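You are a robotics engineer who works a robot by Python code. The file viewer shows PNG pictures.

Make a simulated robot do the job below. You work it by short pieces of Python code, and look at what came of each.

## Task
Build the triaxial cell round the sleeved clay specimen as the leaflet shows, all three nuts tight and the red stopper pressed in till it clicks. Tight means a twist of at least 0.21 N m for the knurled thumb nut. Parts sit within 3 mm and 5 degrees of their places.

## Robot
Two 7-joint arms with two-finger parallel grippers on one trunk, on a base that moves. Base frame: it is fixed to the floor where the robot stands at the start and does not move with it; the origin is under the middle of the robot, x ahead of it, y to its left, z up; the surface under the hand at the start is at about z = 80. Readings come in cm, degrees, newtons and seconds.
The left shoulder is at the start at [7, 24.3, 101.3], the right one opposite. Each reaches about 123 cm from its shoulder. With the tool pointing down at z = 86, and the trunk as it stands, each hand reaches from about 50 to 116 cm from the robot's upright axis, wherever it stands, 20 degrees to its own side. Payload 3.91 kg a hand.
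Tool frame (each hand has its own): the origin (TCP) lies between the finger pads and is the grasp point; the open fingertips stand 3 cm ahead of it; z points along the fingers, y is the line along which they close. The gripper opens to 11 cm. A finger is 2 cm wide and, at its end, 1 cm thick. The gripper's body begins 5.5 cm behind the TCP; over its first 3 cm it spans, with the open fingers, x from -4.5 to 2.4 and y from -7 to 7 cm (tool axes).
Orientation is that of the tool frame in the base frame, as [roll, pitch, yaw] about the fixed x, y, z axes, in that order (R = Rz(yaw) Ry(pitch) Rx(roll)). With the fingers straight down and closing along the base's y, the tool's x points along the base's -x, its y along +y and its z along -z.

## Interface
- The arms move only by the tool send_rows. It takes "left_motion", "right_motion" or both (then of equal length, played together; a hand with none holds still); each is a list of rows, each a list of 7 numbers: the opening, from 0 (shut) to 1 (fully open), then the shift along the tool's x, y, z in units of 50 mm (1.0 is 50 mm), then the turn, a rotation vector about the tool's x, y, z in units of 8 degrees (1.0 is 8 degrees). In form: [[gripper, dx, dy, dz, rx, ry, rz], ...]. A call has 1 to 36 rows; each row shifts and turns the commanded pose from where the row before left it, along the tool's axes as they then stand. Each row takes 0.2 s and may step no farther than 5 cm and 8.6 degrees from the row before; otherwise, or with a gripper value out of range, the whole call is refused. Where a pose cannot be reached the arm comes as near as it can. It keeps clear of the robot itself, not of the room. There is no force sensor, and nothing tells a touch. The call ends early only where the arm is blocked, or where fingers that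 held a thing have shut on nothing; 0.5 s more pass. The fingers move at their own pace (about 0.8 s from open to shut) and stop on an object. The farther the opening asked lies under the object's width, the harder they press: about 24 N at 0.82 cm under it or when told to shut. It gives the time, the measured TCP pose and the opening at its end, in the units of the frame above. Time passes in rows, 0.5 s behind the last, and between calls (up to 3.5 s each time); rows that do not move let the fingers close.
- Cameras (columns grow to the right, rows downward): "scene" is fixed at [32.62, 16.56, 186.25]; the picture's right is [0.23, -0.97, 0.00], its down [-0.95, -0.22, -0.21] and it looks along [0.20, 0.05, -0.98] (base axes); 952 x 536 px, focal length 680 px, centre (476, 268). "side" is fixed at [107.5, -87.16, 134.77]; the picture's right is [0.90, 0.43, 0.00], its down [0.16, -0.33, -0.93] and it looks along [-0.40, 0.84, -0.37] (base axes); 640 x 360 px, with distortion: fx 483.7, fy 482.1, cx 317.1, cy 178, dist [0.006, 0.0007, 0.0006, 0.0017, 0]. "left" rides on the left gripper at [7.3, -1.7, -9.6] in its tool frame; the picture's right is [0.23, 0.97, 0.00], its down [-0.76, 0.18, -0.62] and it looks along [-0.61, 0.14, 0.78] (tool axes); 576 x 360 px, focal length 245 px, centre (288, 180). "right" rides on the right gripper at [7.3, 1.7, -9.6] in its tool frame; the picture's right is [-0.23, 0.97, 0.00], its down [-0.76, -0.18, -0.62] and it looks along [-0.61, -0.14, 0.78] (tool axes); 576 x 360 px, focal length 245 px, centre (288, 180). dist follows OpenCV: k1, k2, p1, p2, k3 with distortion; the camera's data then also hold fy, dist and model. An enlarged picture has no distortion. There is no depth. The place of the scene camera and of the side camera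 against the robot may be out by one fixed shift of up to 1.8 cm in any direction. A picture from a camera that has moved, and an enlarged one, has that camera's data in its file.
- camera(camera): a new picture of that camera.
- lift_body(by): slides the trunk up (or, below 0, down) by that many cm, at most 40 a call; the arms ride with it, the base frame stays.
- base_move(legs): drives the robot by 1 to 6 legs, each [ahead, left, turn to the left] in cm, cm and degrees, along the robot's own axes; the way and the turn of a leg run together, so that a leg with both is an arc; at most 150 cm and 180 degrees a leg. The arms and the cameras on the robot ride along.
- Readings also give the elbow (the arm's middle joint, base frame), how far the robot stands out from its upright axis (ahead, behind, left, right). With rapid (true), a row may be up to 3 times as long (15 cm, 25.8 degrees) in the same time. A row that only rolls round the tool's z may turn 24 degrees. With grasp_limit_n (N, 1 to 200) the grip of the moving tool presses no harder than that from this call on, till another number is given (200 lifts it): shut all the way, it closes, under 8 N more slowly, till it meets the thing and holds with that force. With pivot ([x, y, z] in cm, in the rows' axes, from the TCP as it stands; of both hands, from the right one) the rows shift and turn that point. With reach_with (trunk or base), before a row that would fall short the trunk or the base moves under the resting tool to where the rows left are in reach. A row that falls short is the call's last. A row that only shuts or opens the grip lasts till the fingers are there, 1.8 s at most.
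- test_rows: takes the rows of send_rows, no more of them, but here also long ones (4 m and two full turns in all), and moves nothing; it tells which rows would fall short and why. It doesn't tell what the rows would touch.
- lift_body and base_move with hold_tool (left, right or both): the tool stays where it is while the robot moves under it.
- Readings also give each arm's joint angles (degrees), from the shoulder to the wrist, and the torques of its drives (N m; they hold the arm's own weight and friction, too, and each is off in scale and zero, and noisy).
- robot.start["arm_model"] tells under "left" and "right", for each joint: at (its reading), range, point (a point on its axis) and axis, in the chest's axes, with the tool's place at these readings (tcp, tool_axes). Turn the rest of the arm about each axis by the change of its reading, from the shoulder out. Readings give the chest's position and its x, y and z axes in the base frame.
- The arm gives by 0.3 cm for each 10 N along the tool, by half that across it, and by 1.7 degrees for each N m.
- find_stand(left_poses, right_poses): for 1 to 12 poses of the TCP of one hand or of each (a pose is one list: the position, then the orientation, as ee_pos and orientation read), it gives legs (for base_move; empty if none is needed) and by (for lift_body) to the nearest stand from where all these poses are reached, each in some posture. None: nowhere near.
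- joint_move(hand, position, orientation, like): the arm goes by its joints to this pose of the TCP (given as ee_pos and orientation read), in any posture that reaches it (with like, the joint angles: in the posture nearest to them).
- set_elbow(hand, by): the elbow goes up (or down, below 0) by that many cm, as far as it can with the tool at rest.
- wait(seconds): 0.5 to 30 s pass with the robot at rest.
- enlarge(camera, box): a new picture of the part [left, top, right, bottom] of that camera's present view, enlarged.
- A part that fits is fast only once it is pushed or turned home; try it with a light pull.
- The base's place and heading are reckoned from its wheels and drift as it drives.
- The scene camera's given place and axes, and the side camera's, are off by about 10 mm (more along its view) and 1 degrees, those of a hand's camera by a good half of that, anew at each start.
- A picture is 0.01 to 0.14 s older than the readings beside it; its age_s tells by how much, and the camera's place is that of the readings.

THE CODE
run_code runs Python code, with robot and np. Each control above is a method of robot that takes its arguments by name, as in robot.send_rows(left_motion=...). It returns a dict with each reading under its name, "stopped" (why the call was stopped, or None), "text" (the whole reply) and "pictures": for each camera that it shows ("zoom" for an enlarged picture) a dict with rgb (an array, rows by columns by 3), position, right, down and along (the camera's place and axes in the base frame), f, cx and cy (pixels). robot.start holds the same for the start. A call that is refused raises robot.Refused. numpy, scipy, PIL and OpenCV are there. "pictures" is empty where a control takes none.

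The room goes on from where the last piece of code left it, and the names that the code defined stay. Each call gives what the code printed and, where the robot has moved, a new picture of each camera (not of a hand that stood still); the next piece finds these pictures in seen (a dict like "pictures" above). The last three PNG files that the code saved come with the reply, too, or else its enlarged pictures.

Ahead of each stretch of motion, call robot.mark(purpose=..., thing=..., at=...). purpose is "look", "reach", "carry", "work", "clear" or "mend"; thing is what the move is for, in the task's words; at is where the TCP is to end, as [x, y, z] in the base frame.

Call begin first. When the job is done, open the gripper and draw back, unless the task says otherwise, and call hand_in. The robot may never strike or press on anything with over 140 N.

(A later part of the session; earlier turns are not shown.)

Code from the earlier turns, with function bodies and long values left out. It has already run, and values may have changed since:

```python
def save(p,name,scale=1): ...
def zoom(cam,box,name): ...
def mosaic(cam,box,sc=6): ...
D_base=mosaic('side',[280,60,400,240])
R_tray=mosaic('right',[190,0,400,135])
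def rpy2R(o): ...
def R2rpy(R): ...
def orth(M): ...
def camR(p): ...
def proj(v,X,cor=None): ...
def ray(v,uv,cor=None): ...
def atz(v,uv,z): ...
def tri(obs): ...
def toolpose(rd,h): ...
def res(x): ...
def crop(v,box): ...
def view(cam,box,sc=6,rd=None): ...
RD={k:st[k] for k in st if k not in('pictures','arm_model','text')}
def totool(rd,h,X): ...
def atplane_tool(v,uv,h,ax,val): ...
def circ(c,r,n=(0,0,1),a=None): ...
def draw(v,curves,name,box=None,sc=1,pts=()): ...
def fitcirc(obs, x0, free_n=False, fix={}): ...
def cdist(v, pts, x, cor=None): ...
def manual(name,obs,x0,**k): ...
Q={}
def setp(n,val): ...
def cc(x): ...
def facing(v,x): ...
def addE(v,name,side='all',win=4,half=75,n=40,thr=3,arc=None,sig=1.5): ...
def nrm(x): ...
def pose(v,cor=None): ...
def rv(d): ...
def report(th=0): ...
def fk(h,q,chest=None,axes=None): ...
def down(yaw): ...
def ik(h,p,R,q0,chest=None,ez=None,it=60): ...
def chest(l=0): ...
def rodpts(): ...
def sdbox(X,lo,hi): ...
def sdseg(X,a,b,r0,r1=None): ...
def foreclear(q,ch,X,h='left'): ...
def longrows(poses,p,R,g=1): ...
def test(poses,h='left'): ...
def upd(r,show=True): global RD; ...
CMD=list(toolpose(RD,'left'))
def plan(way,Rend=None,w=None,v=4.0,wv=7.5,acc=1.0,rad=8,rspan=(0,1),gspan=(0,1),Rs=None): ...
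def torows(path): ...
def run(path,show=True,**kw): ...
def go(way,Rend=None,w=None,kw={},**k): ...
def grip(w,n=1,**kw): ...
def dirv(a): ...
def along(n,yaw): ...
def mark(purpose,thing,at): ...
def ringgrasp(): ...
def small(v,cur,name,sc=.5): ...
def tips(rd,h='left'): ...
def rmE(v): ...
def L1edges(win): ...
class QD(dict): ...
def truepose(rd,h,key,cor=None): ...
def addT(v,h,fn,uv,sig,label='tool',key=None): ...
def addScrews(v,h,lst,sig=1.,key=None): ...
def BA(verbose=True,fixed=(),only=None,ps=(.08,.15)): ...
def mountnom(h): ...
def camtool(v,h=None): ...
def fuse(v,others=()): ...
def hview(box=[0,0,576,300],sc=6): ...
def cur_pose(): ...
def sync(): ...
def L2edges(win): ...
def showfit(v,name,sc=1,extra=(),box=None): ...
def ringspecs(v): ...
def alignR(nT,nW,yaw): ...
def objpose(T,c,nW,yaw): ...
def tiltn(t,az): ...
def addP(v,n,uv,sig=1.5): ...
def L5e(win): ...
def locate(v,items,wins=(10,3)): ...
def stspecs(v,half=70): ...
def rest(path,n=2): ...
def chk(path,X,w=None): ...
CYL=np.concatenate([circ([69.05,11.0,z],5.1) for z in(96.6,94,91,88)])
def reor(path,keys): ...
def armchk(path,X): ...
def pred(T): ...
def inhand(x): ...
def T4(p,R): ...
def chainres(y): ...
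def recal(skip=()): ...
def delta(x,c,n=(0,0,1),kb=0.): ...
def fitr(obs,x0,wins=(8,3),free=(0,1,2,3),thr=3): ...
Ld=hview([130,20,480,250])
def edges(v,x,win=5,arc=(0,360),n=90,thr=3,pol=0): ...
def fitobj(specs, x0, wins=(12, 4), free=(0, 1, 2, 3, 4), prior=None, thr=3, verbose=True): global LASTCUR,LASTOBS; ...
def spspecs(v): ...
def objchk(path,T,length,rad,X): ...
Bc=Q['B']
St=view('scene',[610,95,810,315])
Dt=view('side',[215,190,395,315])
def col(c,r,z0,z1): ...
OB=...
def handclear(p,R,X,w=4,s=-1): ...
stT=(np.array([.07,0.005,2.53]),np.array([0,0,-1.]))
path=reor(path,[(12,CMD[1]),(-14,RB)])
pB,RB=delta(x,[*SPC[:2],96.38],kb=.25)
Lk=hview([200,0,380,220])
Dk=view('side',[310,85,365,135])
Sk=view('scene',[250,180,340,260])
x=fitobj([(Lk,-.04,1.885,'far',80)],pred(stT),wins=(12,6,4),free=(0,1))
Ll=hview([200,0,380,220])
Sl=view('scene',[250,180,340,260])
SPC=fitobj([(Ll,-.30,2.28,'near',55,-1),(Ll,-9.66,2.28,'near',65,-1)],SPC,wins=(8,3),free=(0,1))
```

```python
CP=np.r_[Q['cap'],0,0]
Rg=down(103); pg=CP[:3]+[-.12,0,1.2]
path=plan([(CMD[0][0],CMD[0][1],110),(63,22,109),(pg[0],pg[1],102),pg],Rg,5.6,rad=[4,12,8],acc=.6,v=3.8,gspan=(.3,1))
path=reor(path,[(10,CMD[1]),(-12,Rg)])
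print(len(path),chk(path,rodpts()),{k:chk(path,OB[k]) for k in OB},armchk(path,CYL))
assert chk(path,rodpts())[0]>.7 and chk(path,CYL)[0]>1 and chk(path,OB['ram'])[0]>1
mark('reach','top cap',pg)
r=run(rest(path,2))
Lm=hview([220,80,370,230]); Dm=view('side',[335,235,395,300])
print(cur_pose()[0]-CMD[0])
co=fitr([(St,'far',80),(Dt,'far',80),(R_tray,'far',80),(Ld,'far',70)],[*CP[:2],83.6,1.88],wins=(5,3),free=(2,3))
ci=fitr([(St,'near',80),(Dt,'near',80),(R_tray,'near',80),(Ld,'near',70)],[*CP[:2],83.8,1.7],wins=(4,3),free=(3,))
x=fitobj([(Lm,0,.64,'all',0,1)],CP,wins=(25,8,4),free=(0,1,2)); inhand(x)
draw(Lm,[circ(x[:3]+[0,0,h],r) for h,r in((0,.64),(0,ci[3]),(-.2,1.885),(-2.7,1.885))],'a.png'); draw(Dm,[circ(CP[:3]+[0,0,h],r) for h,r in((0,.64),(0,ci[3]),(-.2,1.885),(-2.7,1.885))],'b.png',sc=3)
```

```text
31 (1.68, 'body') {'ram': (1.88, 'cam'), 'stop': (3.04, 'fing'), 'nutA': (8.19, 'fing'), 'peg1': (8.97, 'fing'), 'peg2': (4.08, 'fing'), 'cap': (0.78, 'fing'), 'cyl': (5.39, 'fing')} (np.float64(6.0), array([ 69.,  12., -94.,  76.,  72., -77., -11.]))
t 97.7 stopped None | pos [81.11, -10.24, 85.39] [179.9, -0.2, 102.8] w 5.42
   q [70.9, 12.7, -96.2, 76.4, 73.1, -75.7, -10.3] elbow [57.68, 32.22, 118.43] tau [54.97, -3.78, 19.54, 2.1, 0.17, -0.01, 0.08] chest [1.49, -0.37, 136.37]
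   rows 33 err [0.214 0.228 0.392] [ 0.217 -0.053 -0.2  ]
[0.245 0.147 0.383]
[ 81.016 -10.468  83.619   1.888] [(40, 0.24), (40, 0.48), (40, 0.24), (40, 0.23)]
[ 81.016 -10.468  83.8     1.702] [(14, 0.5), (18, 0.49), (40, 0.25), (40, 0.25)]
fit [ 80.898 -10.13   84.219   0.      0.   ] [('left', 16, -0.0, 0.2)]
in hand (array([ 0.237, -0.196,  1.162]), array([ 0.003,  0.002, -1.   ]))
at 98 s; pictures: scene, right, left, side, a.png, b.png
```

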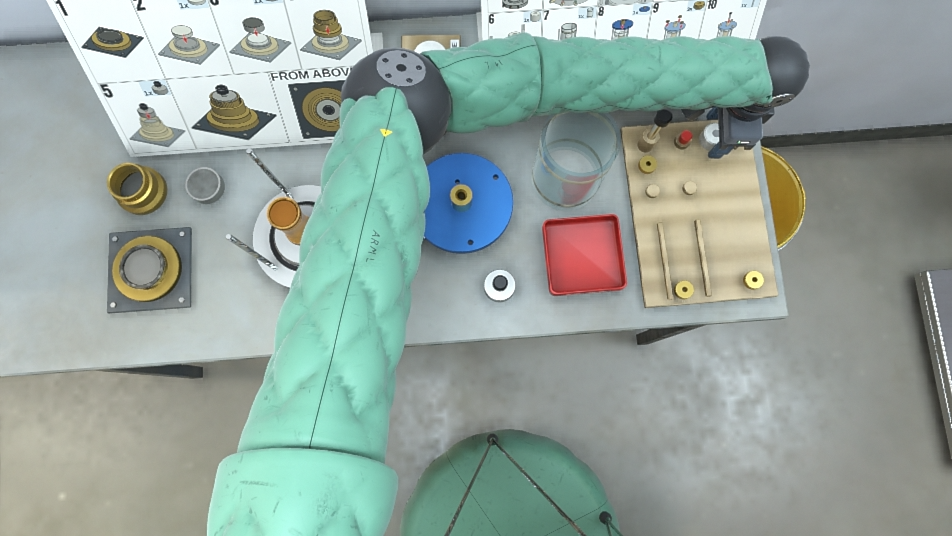

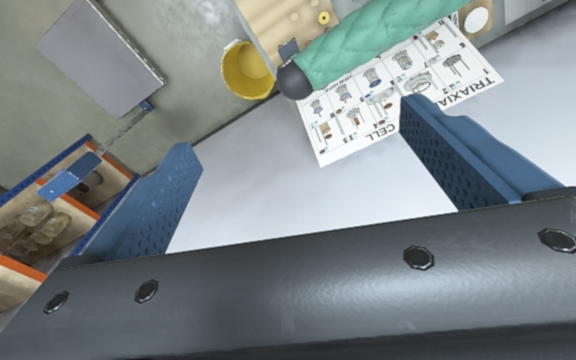

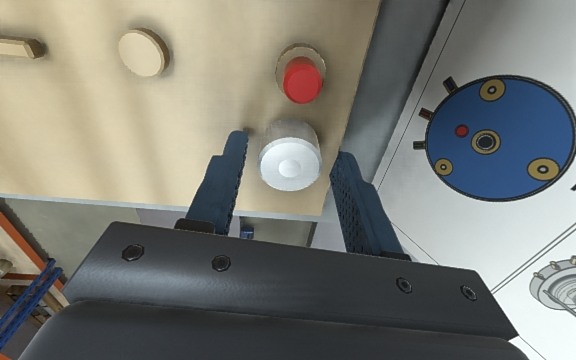

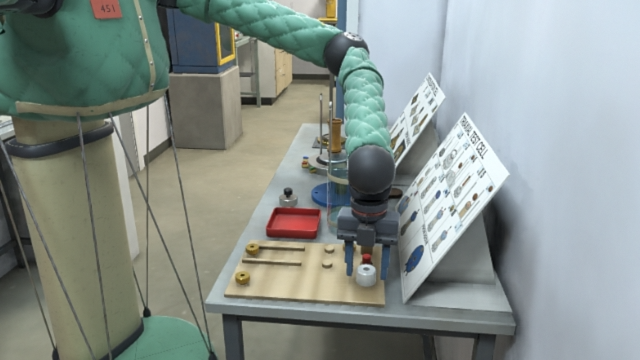

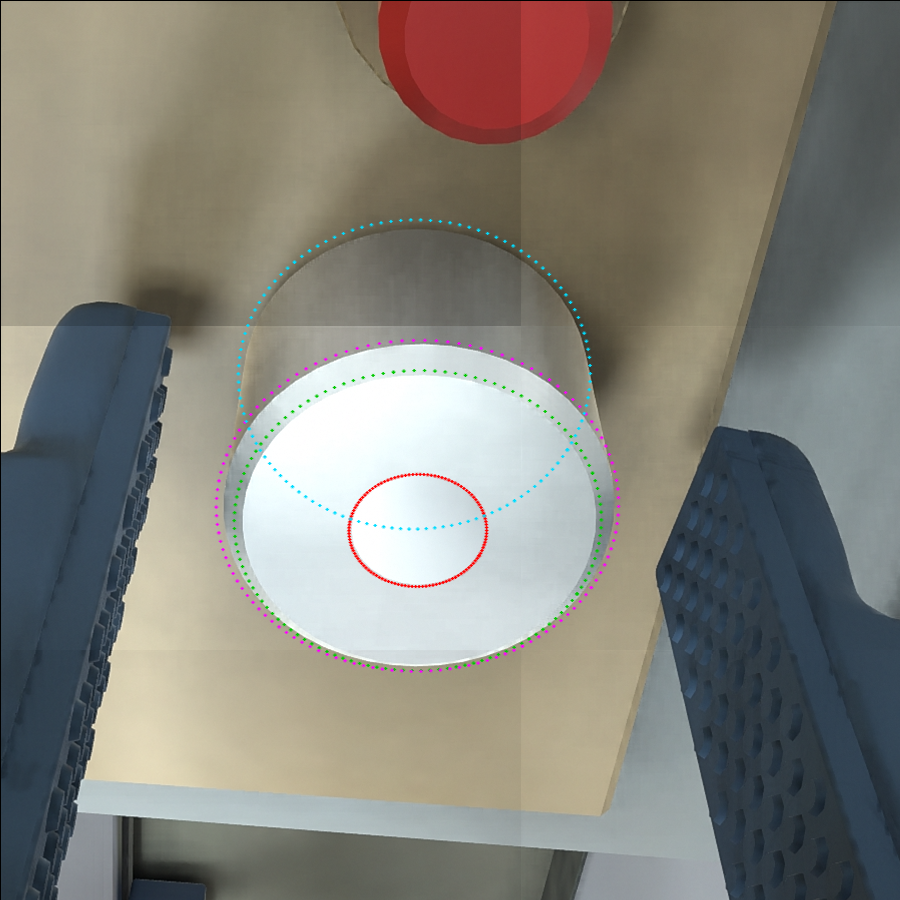

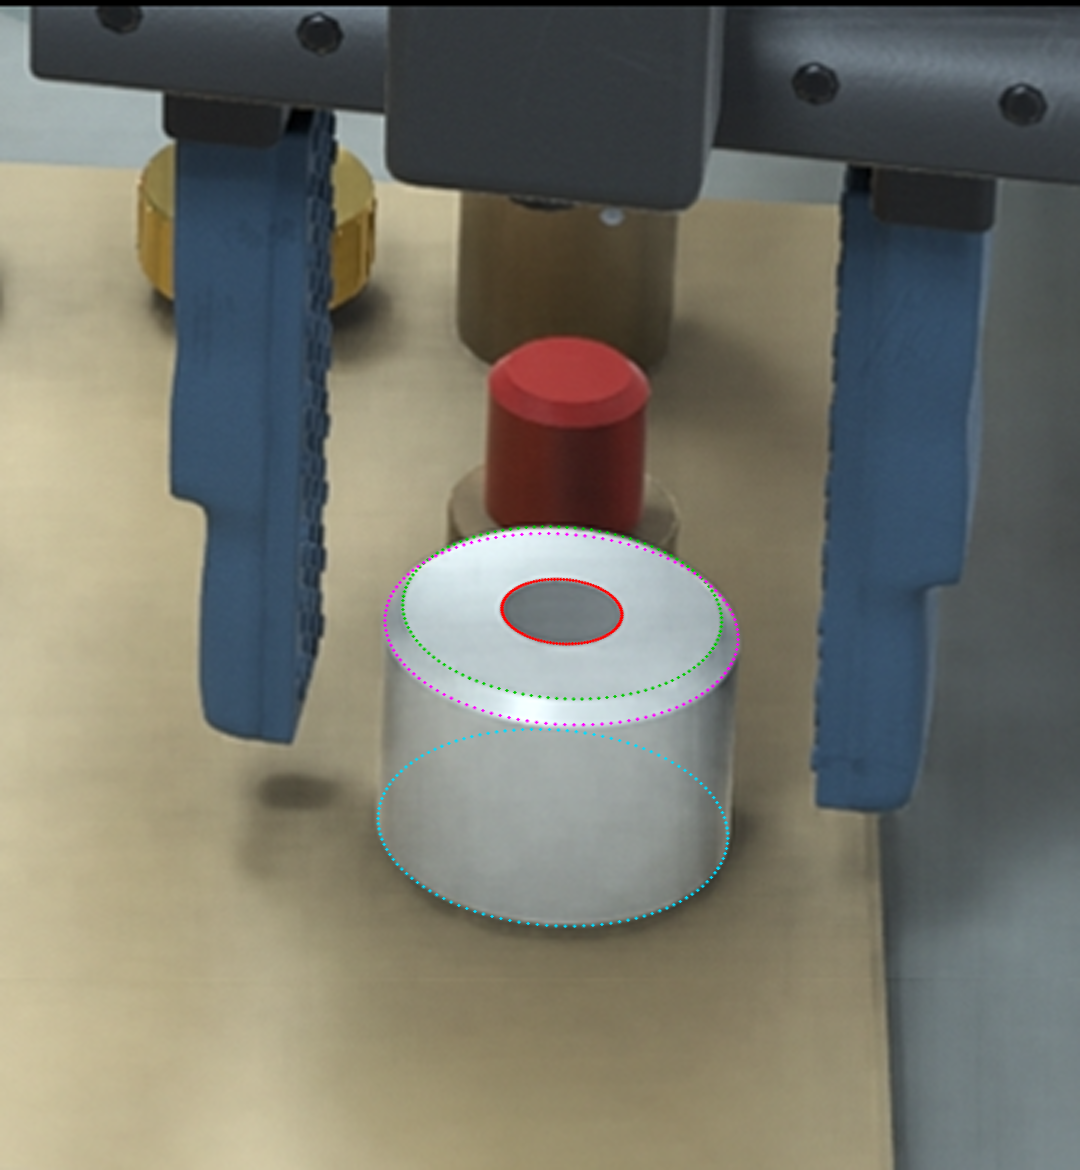

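```python
def cpspecs(v): return [(v,-.19,1.887,'far',80),(v,-.19,1.887,'near',70,-1),(v,-2.72,1.887,'near',60)]
T=inhand(fitobj(cpspecs(Lm),CP,wins=(8,4),free=(0,1,2),thr=1.5))
p1=CMD[0]+CMD[1][:,1]*T[0][1]*.5
r=run([(p1,CMD[1],4.6/11),(p1,CMD[1],0)],grasp_limit_n=10)
Ln=hview([220,80,370,230]); cpT=inhand(fitobj(cpspecs(Ln),CP,wins=(12,8,4),free=(0,1,2),thr=1.5)); showfit(Ln,'c.png')
assert 3.5<RD['left_width']<3.8 and abs(cpT[0][1])<.1
pB,RB=objpose(cpT,SPC[:3]+[0,0,2.8+.6],[0,0,1],95.3)
path=plan([(CMD[0][0],CMD[0][1],104),(63,22,109.5),(pB[0],pB[1],111),pB],RB,rad=[8,12,4.5],acc=.55,v=3.8)
path=reor(path,[(12,CMD[1]),(-14,RB)])
print(len(path),chk(path,rodpts(),3.8),{k:chk(path,OB[k],3.8) for k in OB},objchk(path,cpT,1.5,2,rodpts()),objchk(path,cpT,1.5,2,CYL))
assert chk(path,rodpts(),3.8)[0]>1 and chk(path,CYL,3.8)[0]>1
mark('carry','top cap',pB-[0,0,1.2])
r=run(rest(path,2))
Lo=hview([200,0,380,220]); Do=view('side',[310,85,365,135]); So=view('scene',[250,180,340,260])
locate(Lo,[('spigtop',(0,200))],wins=(10,3)); print(cur_pose()[0]-CMD[0])
xs=fitobj([(Lo,-.30,2.28,'near',55,-1),(Lo,-9.66,2.28,'near',65,-1)],SPC,wins=(8,3),free=(0,1))
x=fitobj(cpspecs(Lo),pred(cpT),wins=(8,4),thr=1.5,prior=[9,9,9,.005,.005]); inhand(x); print(x[:3]-2.8*nrm(x[3:]))
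showfit(Lo,'a.png',.7); showfit(Do,'b.png',3)
```

```text
fit [ 81.033 -10.368  83.812   0.      0.   ] [('left', 40, 0.1, 0.2), ('left', 37, 1.8, 1.8), ('left', 40, -1.3, 1.4)]
in hand (array([-0.026, -0.118,  1.569]), array([ 0.003,  0.002, -1.   ]))
t 99.2 stopped None | pos [81.05, -10.46, 85.35] [-180.0, 0.1, 102.7] w 3.67
   q [71.2, 12.8, -96.7, 76.5, 73.7, -75.1, -10.2] elbow [57.69, 32.55, 118.85] tau [53.45, -3.04, 17.91, 1.6, 0.09, 0.06, 0.12] chest [1.49, -0.35, 136.39]
   rows 2 err [0.212 0.021 0.352] [-0.097 -0.022 -0.3  ]
fit [ 81.034 -10.45   83.847   0.      0.   ] [('left', 40, 0.2, 0.2), ('left', 38, 2.0, 2.0), ('left', 40, -1.1, 1.1)]
in hand (array([ 0.011, -0.006,  1.574]), array([-0.003,  0.   , -1.   ]))
32 (2.98, 'fing') {'ram': (2.13, 'cam'), 'stop': (2.67, 'fing'), 'nutA': (8.31, 'fing'), 'peg1': (9.43, 'fing'), 'peg2': (4.84, 'fing'), 'cap': (-0.17, 'fing'), 'cyl': (6.73, 'fing')} 2.78 4.73
t 107.0 stopped None | pos [49.15, 48.31, 100.79] [179.7, 0.3, 95.0] w 3.66
   q [72.9, 89.4, -94.3, 130.8, 75.1, -73.5, -41.4] elbow [10.97, 78.48, 135.07] tau [20.65, 11.6, 17.97, 1.62, -0.04, -0.05, 0.31] chest [1.01, 0.37, 136.43]
   rows 34 err [0.255 0.069 0.012] [-0.097 -0.307 -0.299]
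locate [-0.03   0.082  0.029  0.079  0.033 -0.001] [('spigtop', 40, 0.2)]
[0.257 0.069 0.058]
fit [48.898 48.255 95.805  0.     0.   ] [('left', 40, 0.2, 0.5), ('left', 40, -0.1, 0.2)]
fit [49.147 48.324 99.261 -0.011  0.01 ] [('left', 40, -0.0, 0.3), ('left', 32, 0.1, 0.4), ('left', 40, -0.1, 0.4)]
in hand (array([ 0.021, -0.011,  1.575]), array([ 0.007, -0.005, -1.   ]))
[49.177 48.296 96.461]
at 107 s; pictures: scene, right, left, side, c.png, a.png, b.png
```

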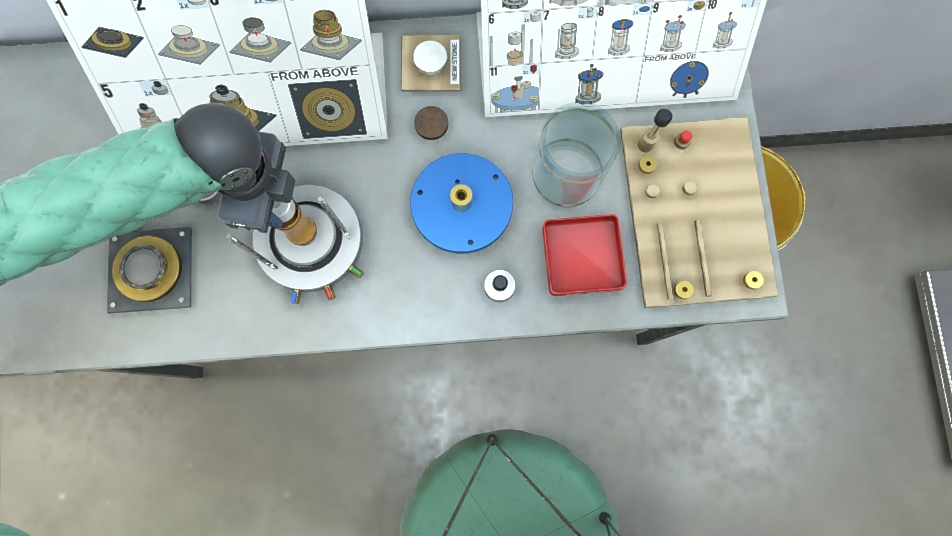

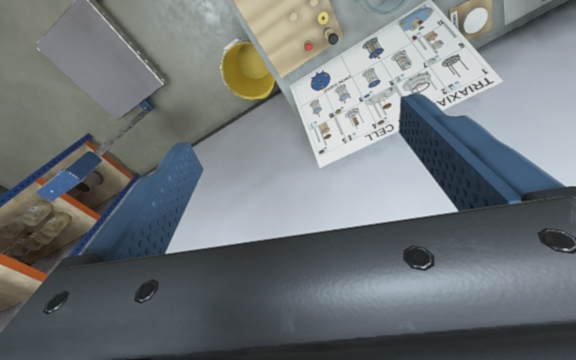

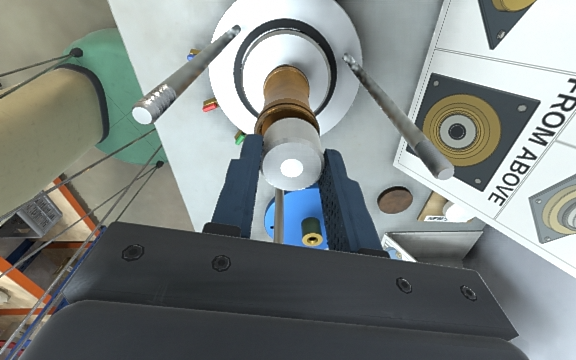

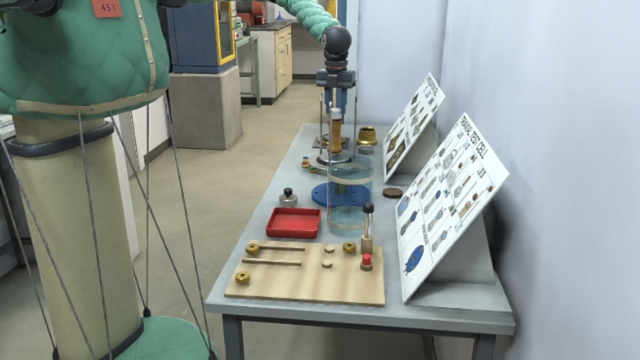

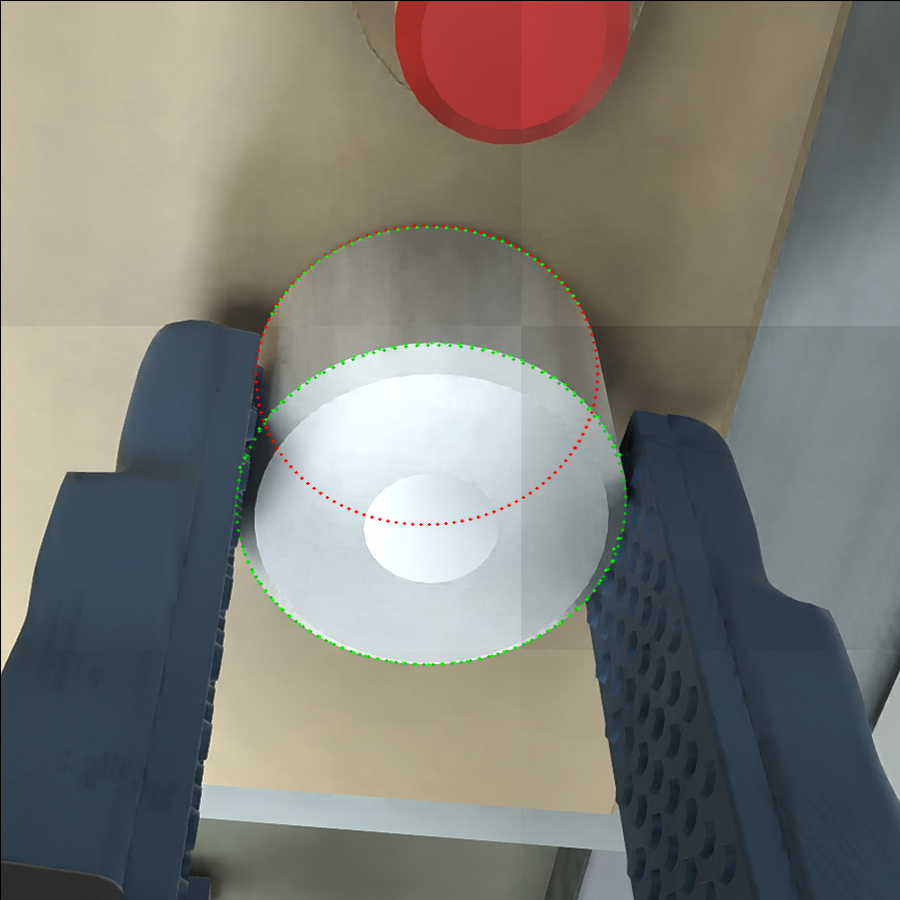

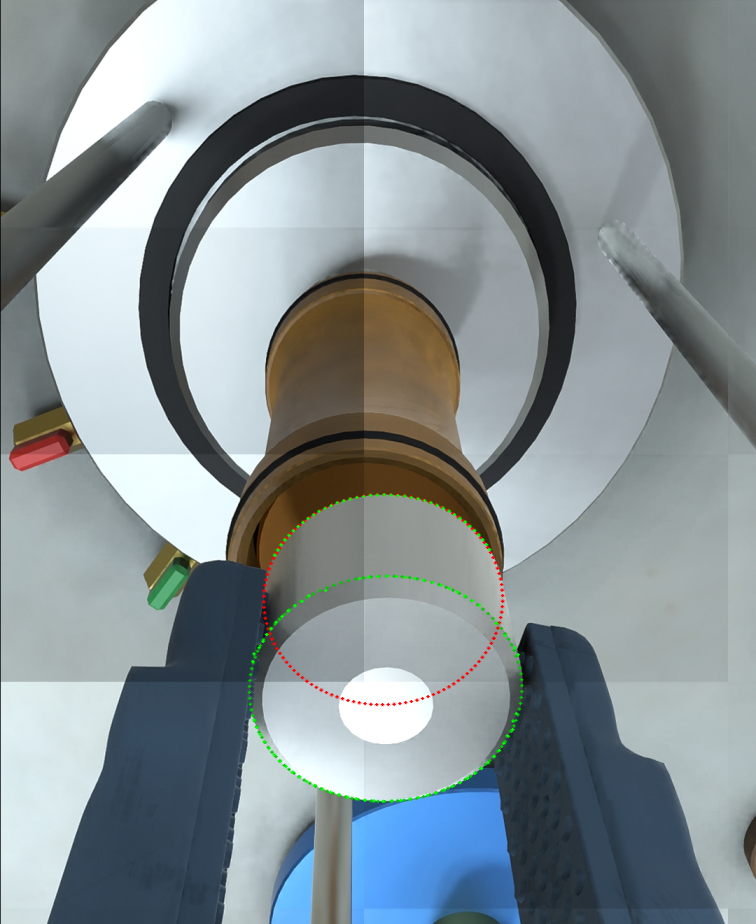

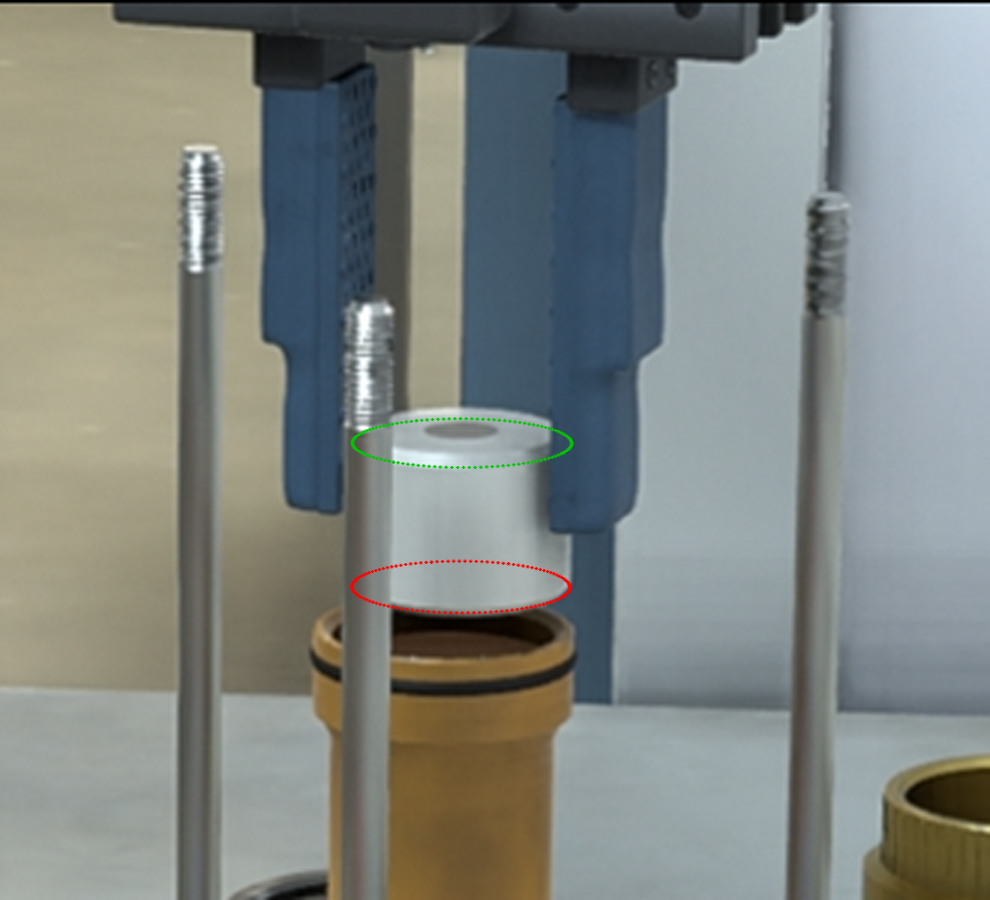

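```python
x[3:]*=.7
pB,RB=delta(x,[48.895,48.25,95.8+2.8+.2],kb=.3)
r=run(rest(plan([pB],RB,v=.25,acc=.15),1))
Lo=hview([200,0,380,220]); locate(Lo,[('spigtop',(0,200))],wins=(10,3)); print(cur_pose()[0]-CMD[0])
x=fitobj(cpspecs(Lo),pred(cpT),wins=(8,4),thr=1.5,prior=[9,9,9,.003,.003]); inhand(x); b=x[:3]-2.8*nrm(x[3:]); print(b)
assert np.linalg.norm(b[:2]-[48.895,48.25])<.15
pB=CMD[0]+np.r_[(np.array([48.895,48.25])-b[:2])*.8,95.2-.08-b[2]]
r=run(rest(plan([np.r_[pB[:2],CMD[0][2]-.2],pB],None,v=.25,acc=.15,rad=.1),1))
Lo=hview([200,0,380,220]); Do=view('side',[310,85,365,135]); locate(Lo,[('spigtop',(0,200))],wins=(10,3)); print(cur_pose()[0]-CMD[0])
x=fitobj(cpspecs(Lo)[:2]+[(Lo,0,.64,'all')],pred(cpT),wins=(8,4),thr=1.5,prior=[9,9,9,.003,.003]); inhand(x)
showfit(Lo,'a.png',.7); showfit(Do,'b.png',3)
```

```text
t 108.0 stopped None | pos [48.86, 48.34, 100.35] [179.9, -0.2, 95.0] w 3.66
   q [72.4, 89.3, -94.5, 130.9, 74.3, -73.5, -41.0] elbow [11.23, 78.43, 135.08] tau [19.93, 11.75, 15.92, 1.86, -0.11, 0.04, 0.06] chest [1.04, 0.37, 136.43]
   rows 5 err [0.129 0.163 0.014] [-0.024 -0.493 -0.302]
locate [-0.037 -0.029 -0.003 -0.032  0.043  0.   ] [('spigtop', 40, 0.2)]
[0.207 0.074 0.04 ]
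fit [48.927 48.275 98.801 -0.006  0.003] [('left', 40, -0.1, 0.3), ('left', 33, 0.2, 0.4), ('left', 40, -0.1, 0.4)]
in hand (array([ 0.021, -0.011,  1.575]), array([ 0.006, -0.005, -1.   ]))
[48.945 48.265 96.001]
t 109.5 stopped None | pos [48.82, 48.01, 99.57] [179.8, -0.2, 95.0] w 3.66
   q [71.7, 89.0, -94.8, 130.8, 73.4, -72.7, -40.5] elbow [11.17, 78.28, 134.62] tau [18.51, 11.22, 14.68, 2.87, 0.16, 0.07, 0.25] chest [1.01, 0.35, 136.44]
   rows 7 err [ 0.129 -0.155  0.115] [-0.015 -0.593 -0.302]
locate [-0.01   0.054 -0.027  0.05   0.016  0.   ] [('spigtop', 40, 0.2)]
[ 0.109 -0.096  0.148]
fit [48.778 48.15  98.122 -0.003 -0.012] [('left', 38, -0.3, 0.3), ('left', 36, 0.4, 0.5), ('left', 40, 0.3, 0.5)]
in hand (array([ 0.078, -0.02 ,  1.482]), array([-0.008, -0.   , -1.   ]))
at 110 s; pictures: scene, left, side, a.png, b.png
```

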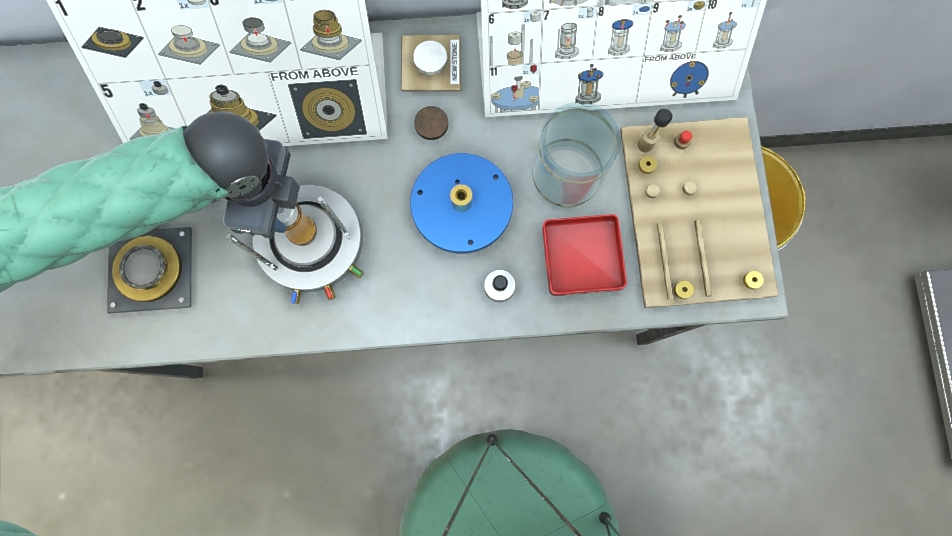

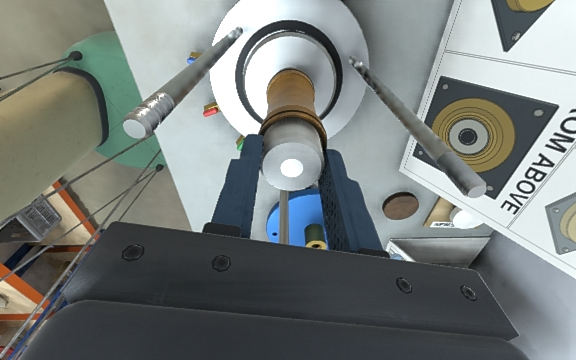

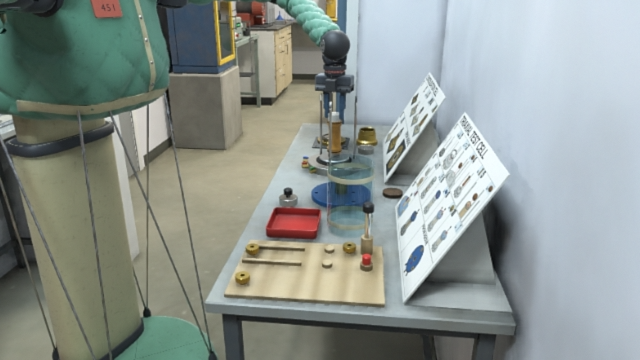

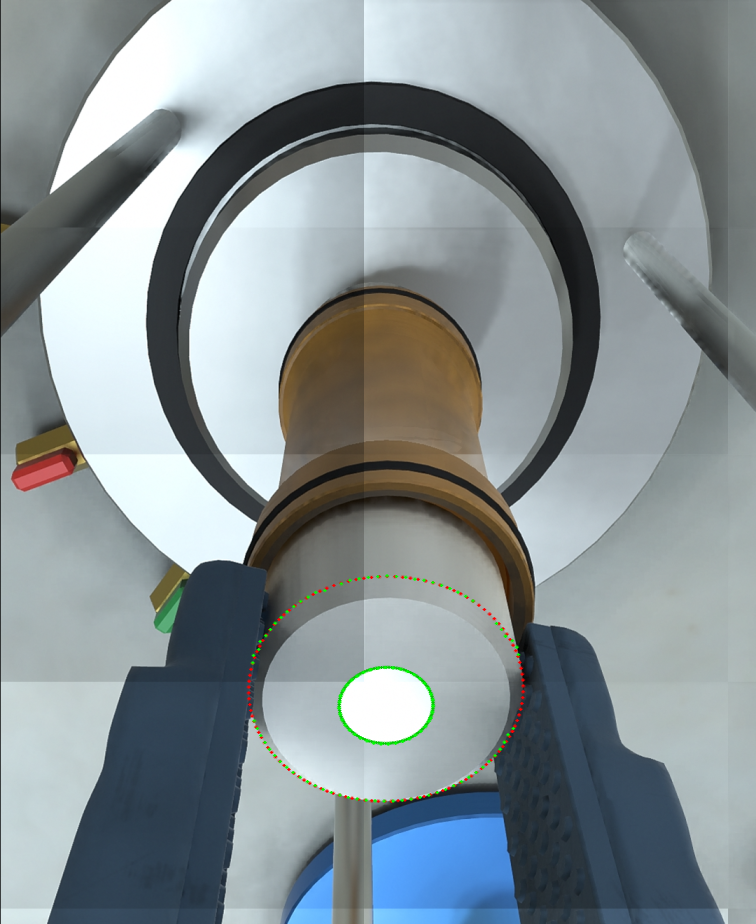

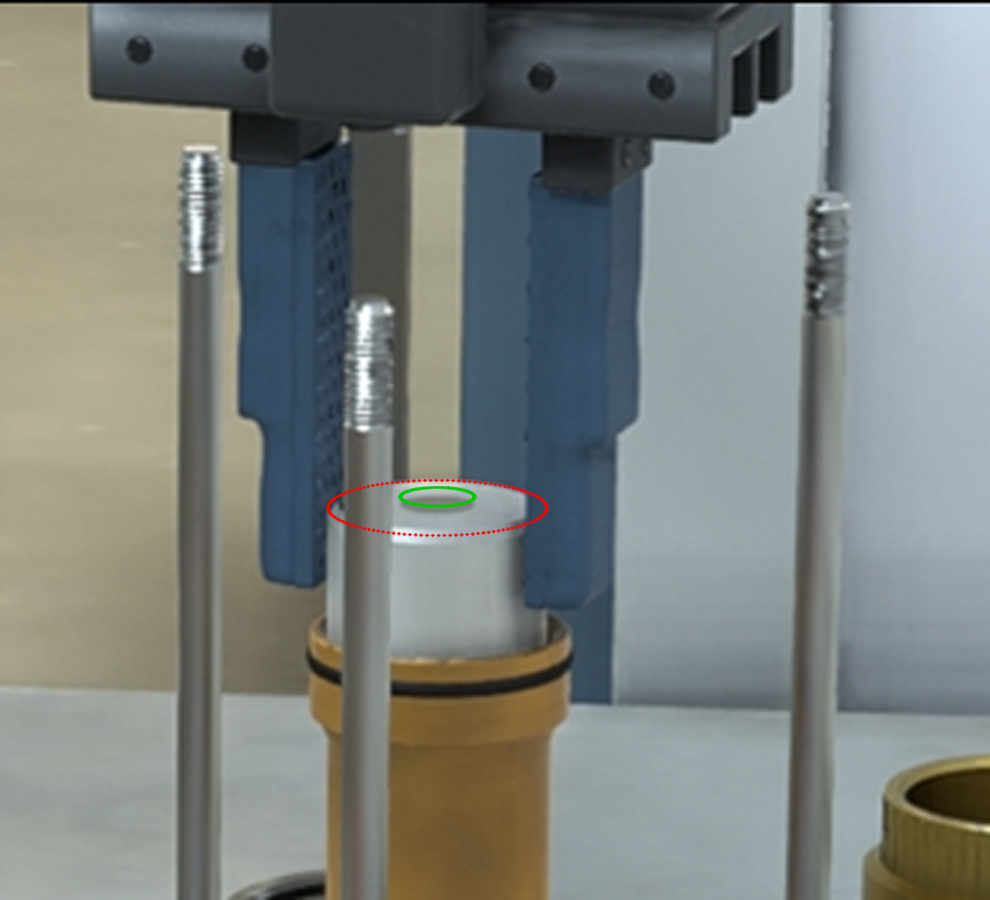

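```python
mark('clear','top cap',[CMD[0][0],CMD[0][1],108])
r=grip(5.4)
Lp=hview([100,0,500,230]); Dp=view('side',[305,80,385,245]); Sp=view('scene',[250,180,340,260]); Sy=view('scene',[520,90,635,220])
locate(Lp,[('spigtop',(0,200))],wins=(10,3))
SPC=fitobj([(Lp,-.30,2.28,'near',55,-1),(Lp,-9.66,2.28,'near',65,-1)]+spspecs(Dp)+spspecs(Sp),SPC,wins=(12,3))
CPC=fitobj(cpspecs(Lp)[:2]+[(Lp,0,.64,'all'),(Dp,0,.64,'all',0,1)],[48.8,48.2,98.03,0,0],wins=(14,8,4),thr=1.5,prior=[9,9,9,.003,.003])
c0=[69.06,11.0]
def bandz(v,uv,near=True):
    p,d=ray(v,uv); a=d[:2]@d[:2]; b=2*(p[:2]-c0)@d[:2]; c=(p[:2]-c0)@(p[:2]-c0)-5.55**2; t=(-b-(1 if near else -1)*np.sqrt(b*b-4*a*c))/2/a; return (p+t*d)[2]
zs=[bandz(D_base,(427,u)) for u in(661,717,747)]+[bandz(D_base,(420,u)) for u in(992,1019,1066)]; print(zs)
cur=[circ([*c0,z],5.55) for z in zs]+[circ([*c0,zs[0]],4.9)]
draw(Dp,cur,'a.png',box=[100,400,480,990],sc=2); draw(Sy,cur,'b.png',sc=1.6)
```

```text
t 110.3 stopped None | pos [48.83, 48.28, 99.49] [-179.6, -0.1, 95.0] w 5.35
   q [71.7, 88.9, -94.8, 130.5, 74.0, -73.0, -40.8] elbow [11.57, 78.28, 134.56] tau [20.91, 10.8, 16.8, 1.7, -0.02, 0.02, 0.29] chest [1.02, 0.37, 136.43]
   rows 1 err [0.139 0.115 0.035] [-0.168 -0.004 -0.3  ]
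locate [ 0.023  0.013  0.006  0.015 -0.026 -0.   ] [('spigtop', 40, 0.1)]
fit [48.899 48.236 95.781  0.001  0.   ] [('left', 40, -0.0, 0.3), ('left', 40, -0.0, 0.3), ('side', 33, -0.0, 0.2), ('side', 32, 0.2, 0.2), ('scene', 40, -0.0, 0.0), ('scene', 40, -0.0, 0.0)]
fit [48.852 48.181 98.024 -0.002  0.007] [('left', 40, -0.1, 0.3), ('left', 29, 0.7, 0.7), ('left', 40, 0.8, 0.9), ('side', 40, -0.2, 0.3)]
[np.float64(97.00049067703601), np.float64(94.7962720546993), np.float64(93.60147030657907), np.float64(83.45811893689472), np.float64(82.29761211373102), np.float64(80.25590143514651)]
at 110 s; pictures: scene, left, side, a.png, b.png
```

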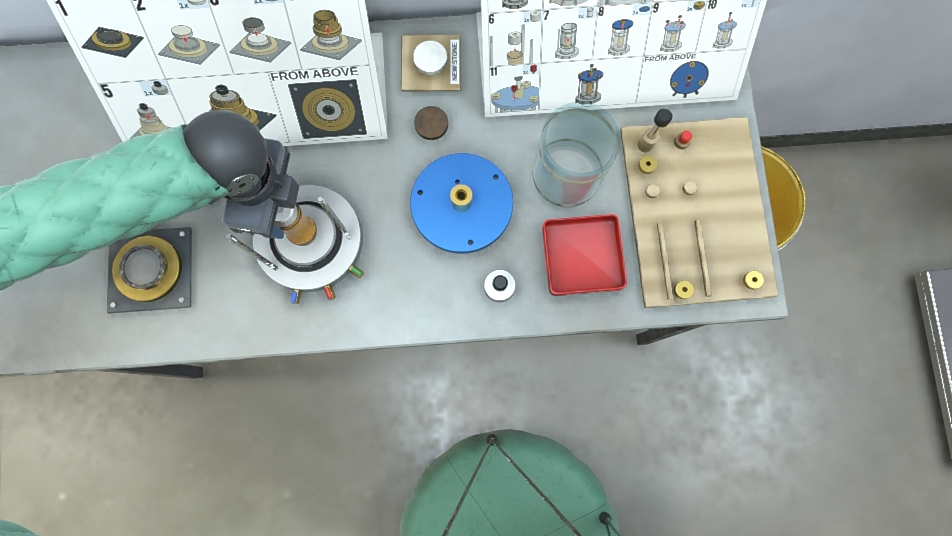

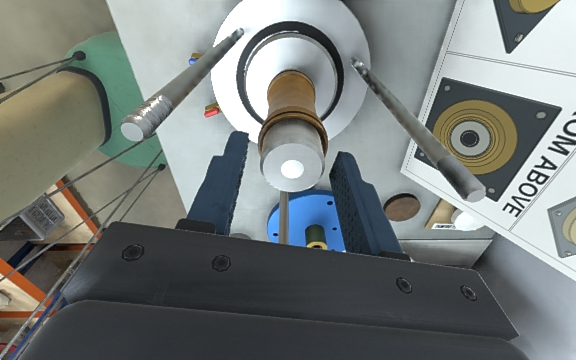

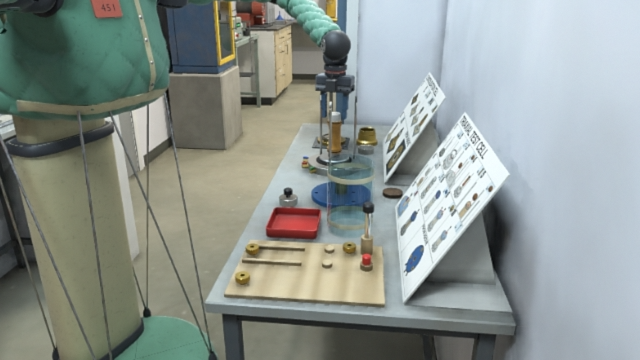

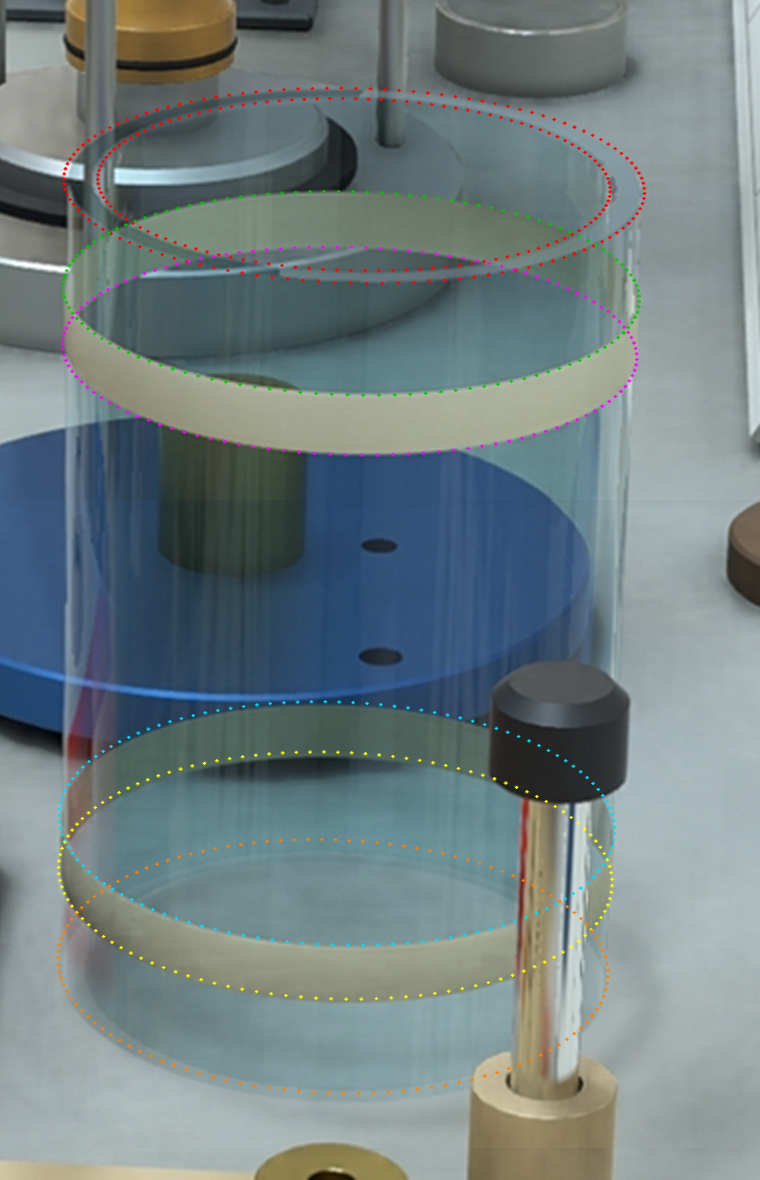

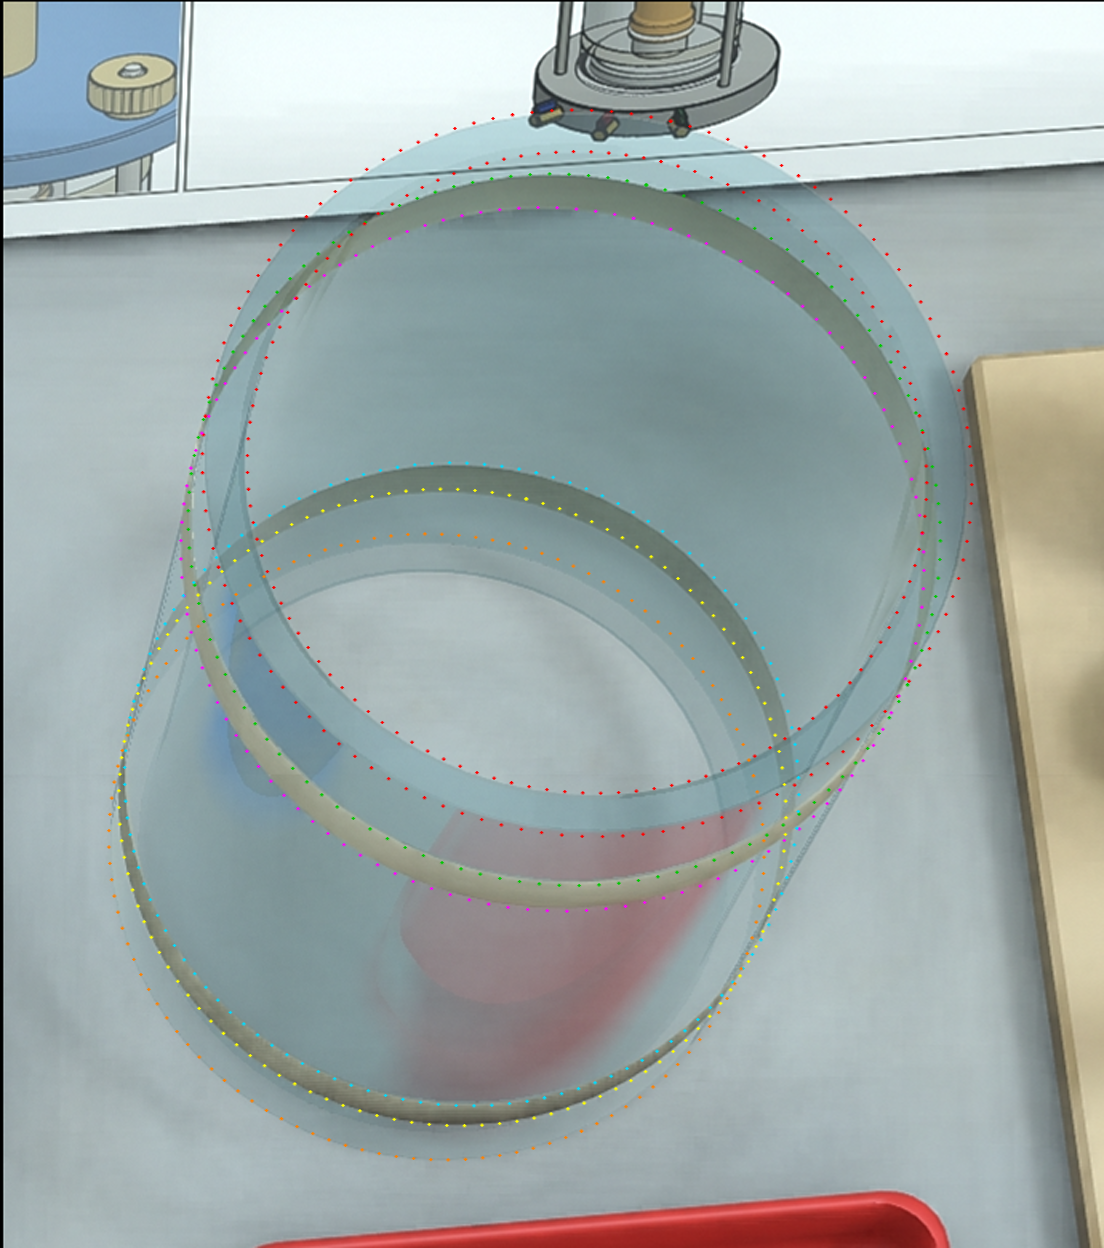

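```python
bb=[fitr([(Dp,'all'),(Sy,'all')],[*c0,z,5.51],wins=(3,2),thr=2) for z in(94.78,93.58,83.43,82.25)]
CY=np.r_[np.mean([b[:2] for b in bb],0),96.97,0,0]; BH=[b[2]-96.97 for b in bb]; BR=np.mean([b[3] for b in bb]); print(CY,BH,BR)
def cyspecs(v,half=75): return [(v,h,BR,s,half,tuple(np.array([1,0,-1.])*(1 if (i%2==0)==(s=='near') else -1))) for i,h in enumerate(BH) for s in('near','far')]
CY=fitobj(cyspecs(Dp)+cyspecs(Sy),CY,wins=(8,),thr=1.5,free=(0,1,2))
Rg=down(127.8); pg=CY[:3]-Rg[:,1]*5.19+[-.1,0,-2.7]
path=plan([(CMD[0][0],CMD[0][1],110),(57,26,109),(pg[0],pg[1],107),pg],Rg,2.8,rad=[4,9,5],acc=.6,v=3.8,gspan=(.25,1))
path=reor(path,[(8,CMD[1]),(-12,Rg)])
CYL=np.concatenate([circ([*CY[:2],z],5.19) for z in(96.6,95,93,91)])
print(len(path),chk(path,rodpts()),chk(path,CYL))
pT=np.r_[Bc,119]-Rg[:,1]*5.19
test([(pg,Rg),(pg+[0,0,24],Rg),((56,30,119),Rg),(pT,Rg),(pT-[0,0,22],Rg)])
assert chk(path,rodpts())[0]>.7 and chk(path,CYL)[0]>.5
mark('reach','clear cell cylinder',pg)
r=run(rest(path,2))
Lq=hview([220,0,576,290]); Dq=view('side',[305,130,385,245]); Sq=view('scene',[520,90,650,220])
print(cur_pose()[0]-CMD[0])
x=fitobj(cyspecs(Lq),CY,wins=(10,5,3),thr=1.5,free=(0,1,2)); inhand(x)
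showfit(Lq,'a.png',.55); save(Dq,'b.png',1.5)
```

```text
[69.08  11.014 94.804  5.508] [(40, 0.02), (39, 0.27)]
[69.072 11.017 93.596  5.52 ] [(37, 0.05), (36, 0.1)]
[69.062 11.02  83.399  5.52 ] [(30, 0.21), (37, 0.18)]
[69.068 11.022 82.192  5.519] [(37, 0.04), (38, 0.13)]
[69.07  11.018 96.97   0.     0.   ] [np.float64(-2.1657835231619345), np.float64(-3.374343972269031), np.float64(-13.570815444855498), np.float64(-14.77765547529701)] 5.516813950487382
fit [69.069 11.016 96.973  0.     0.   ] [('side', 37, 0.1, 0.1), ('side', 35, -0.1, 0.3), ('side', 40, 0.1, 0.1), ('side', 38, -0.0, 0.2), ('side', 34, 0.1, 0.1), ('side', 23, -0.0, 0.2), ('side', 34, -0.2, 0.2), ('side', 24, -0.1, 0.2), ('scene', 40, -0.4, 0.7), ('scene', 38, -0.1, 0.2), ('scene', 36, -0.0, 0.2), ('scene', 40, 0.2, 0.2), ('scene', 40, 0.1, 0.2), ('scene', 37, -0.2, 0.2), ('scene', 40, -0.0, 0.2), ('scene', 39, 0.0, 0.2)]
24 (2.21, 'body') (0.75, 'fing')
every row is in reach
t 116.2 stopped None | pos [64.99, 7.71, 94.2] [179.8, -0.1, 127.8] w 3.01
   q [73.1, 38.2, -95.7, 113.4, 70.4, -80.8, 25.3] elbow [49.47, 54.8, 122.94] tau [45.28, 1.84, 18.95, 3.32, -0.02, 0.1, 0.16] chest [1.35, 0.19, 136.46]
   rows 26 err [ 0.122 -0.125 -0.073] [ 0.202 -0.097 -0.   ]
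[ 0.236 -0.141 -0.068]
fit [69.106 11.025 96.989  0.     0.   ] [('left', 30, 0.4, 0.6), ('left', 21, -0.7, 0.7), ('left', 28, -0.0, 0.3), ('left', 27, 0.7, 0.7), ('left', 34, -0.0, 0.2), ('left', 29, 0.0, 0.2), ('left', 33, -0.2, 0.5), ('left', 26, 0.5, 0.5)]
in hand (array([ 0.179,  5.211, -2.768]), array([ 0.001,  0.003, -1.   ]))
at 116 s; pictures: scene, left, side, a.png, b.png
```

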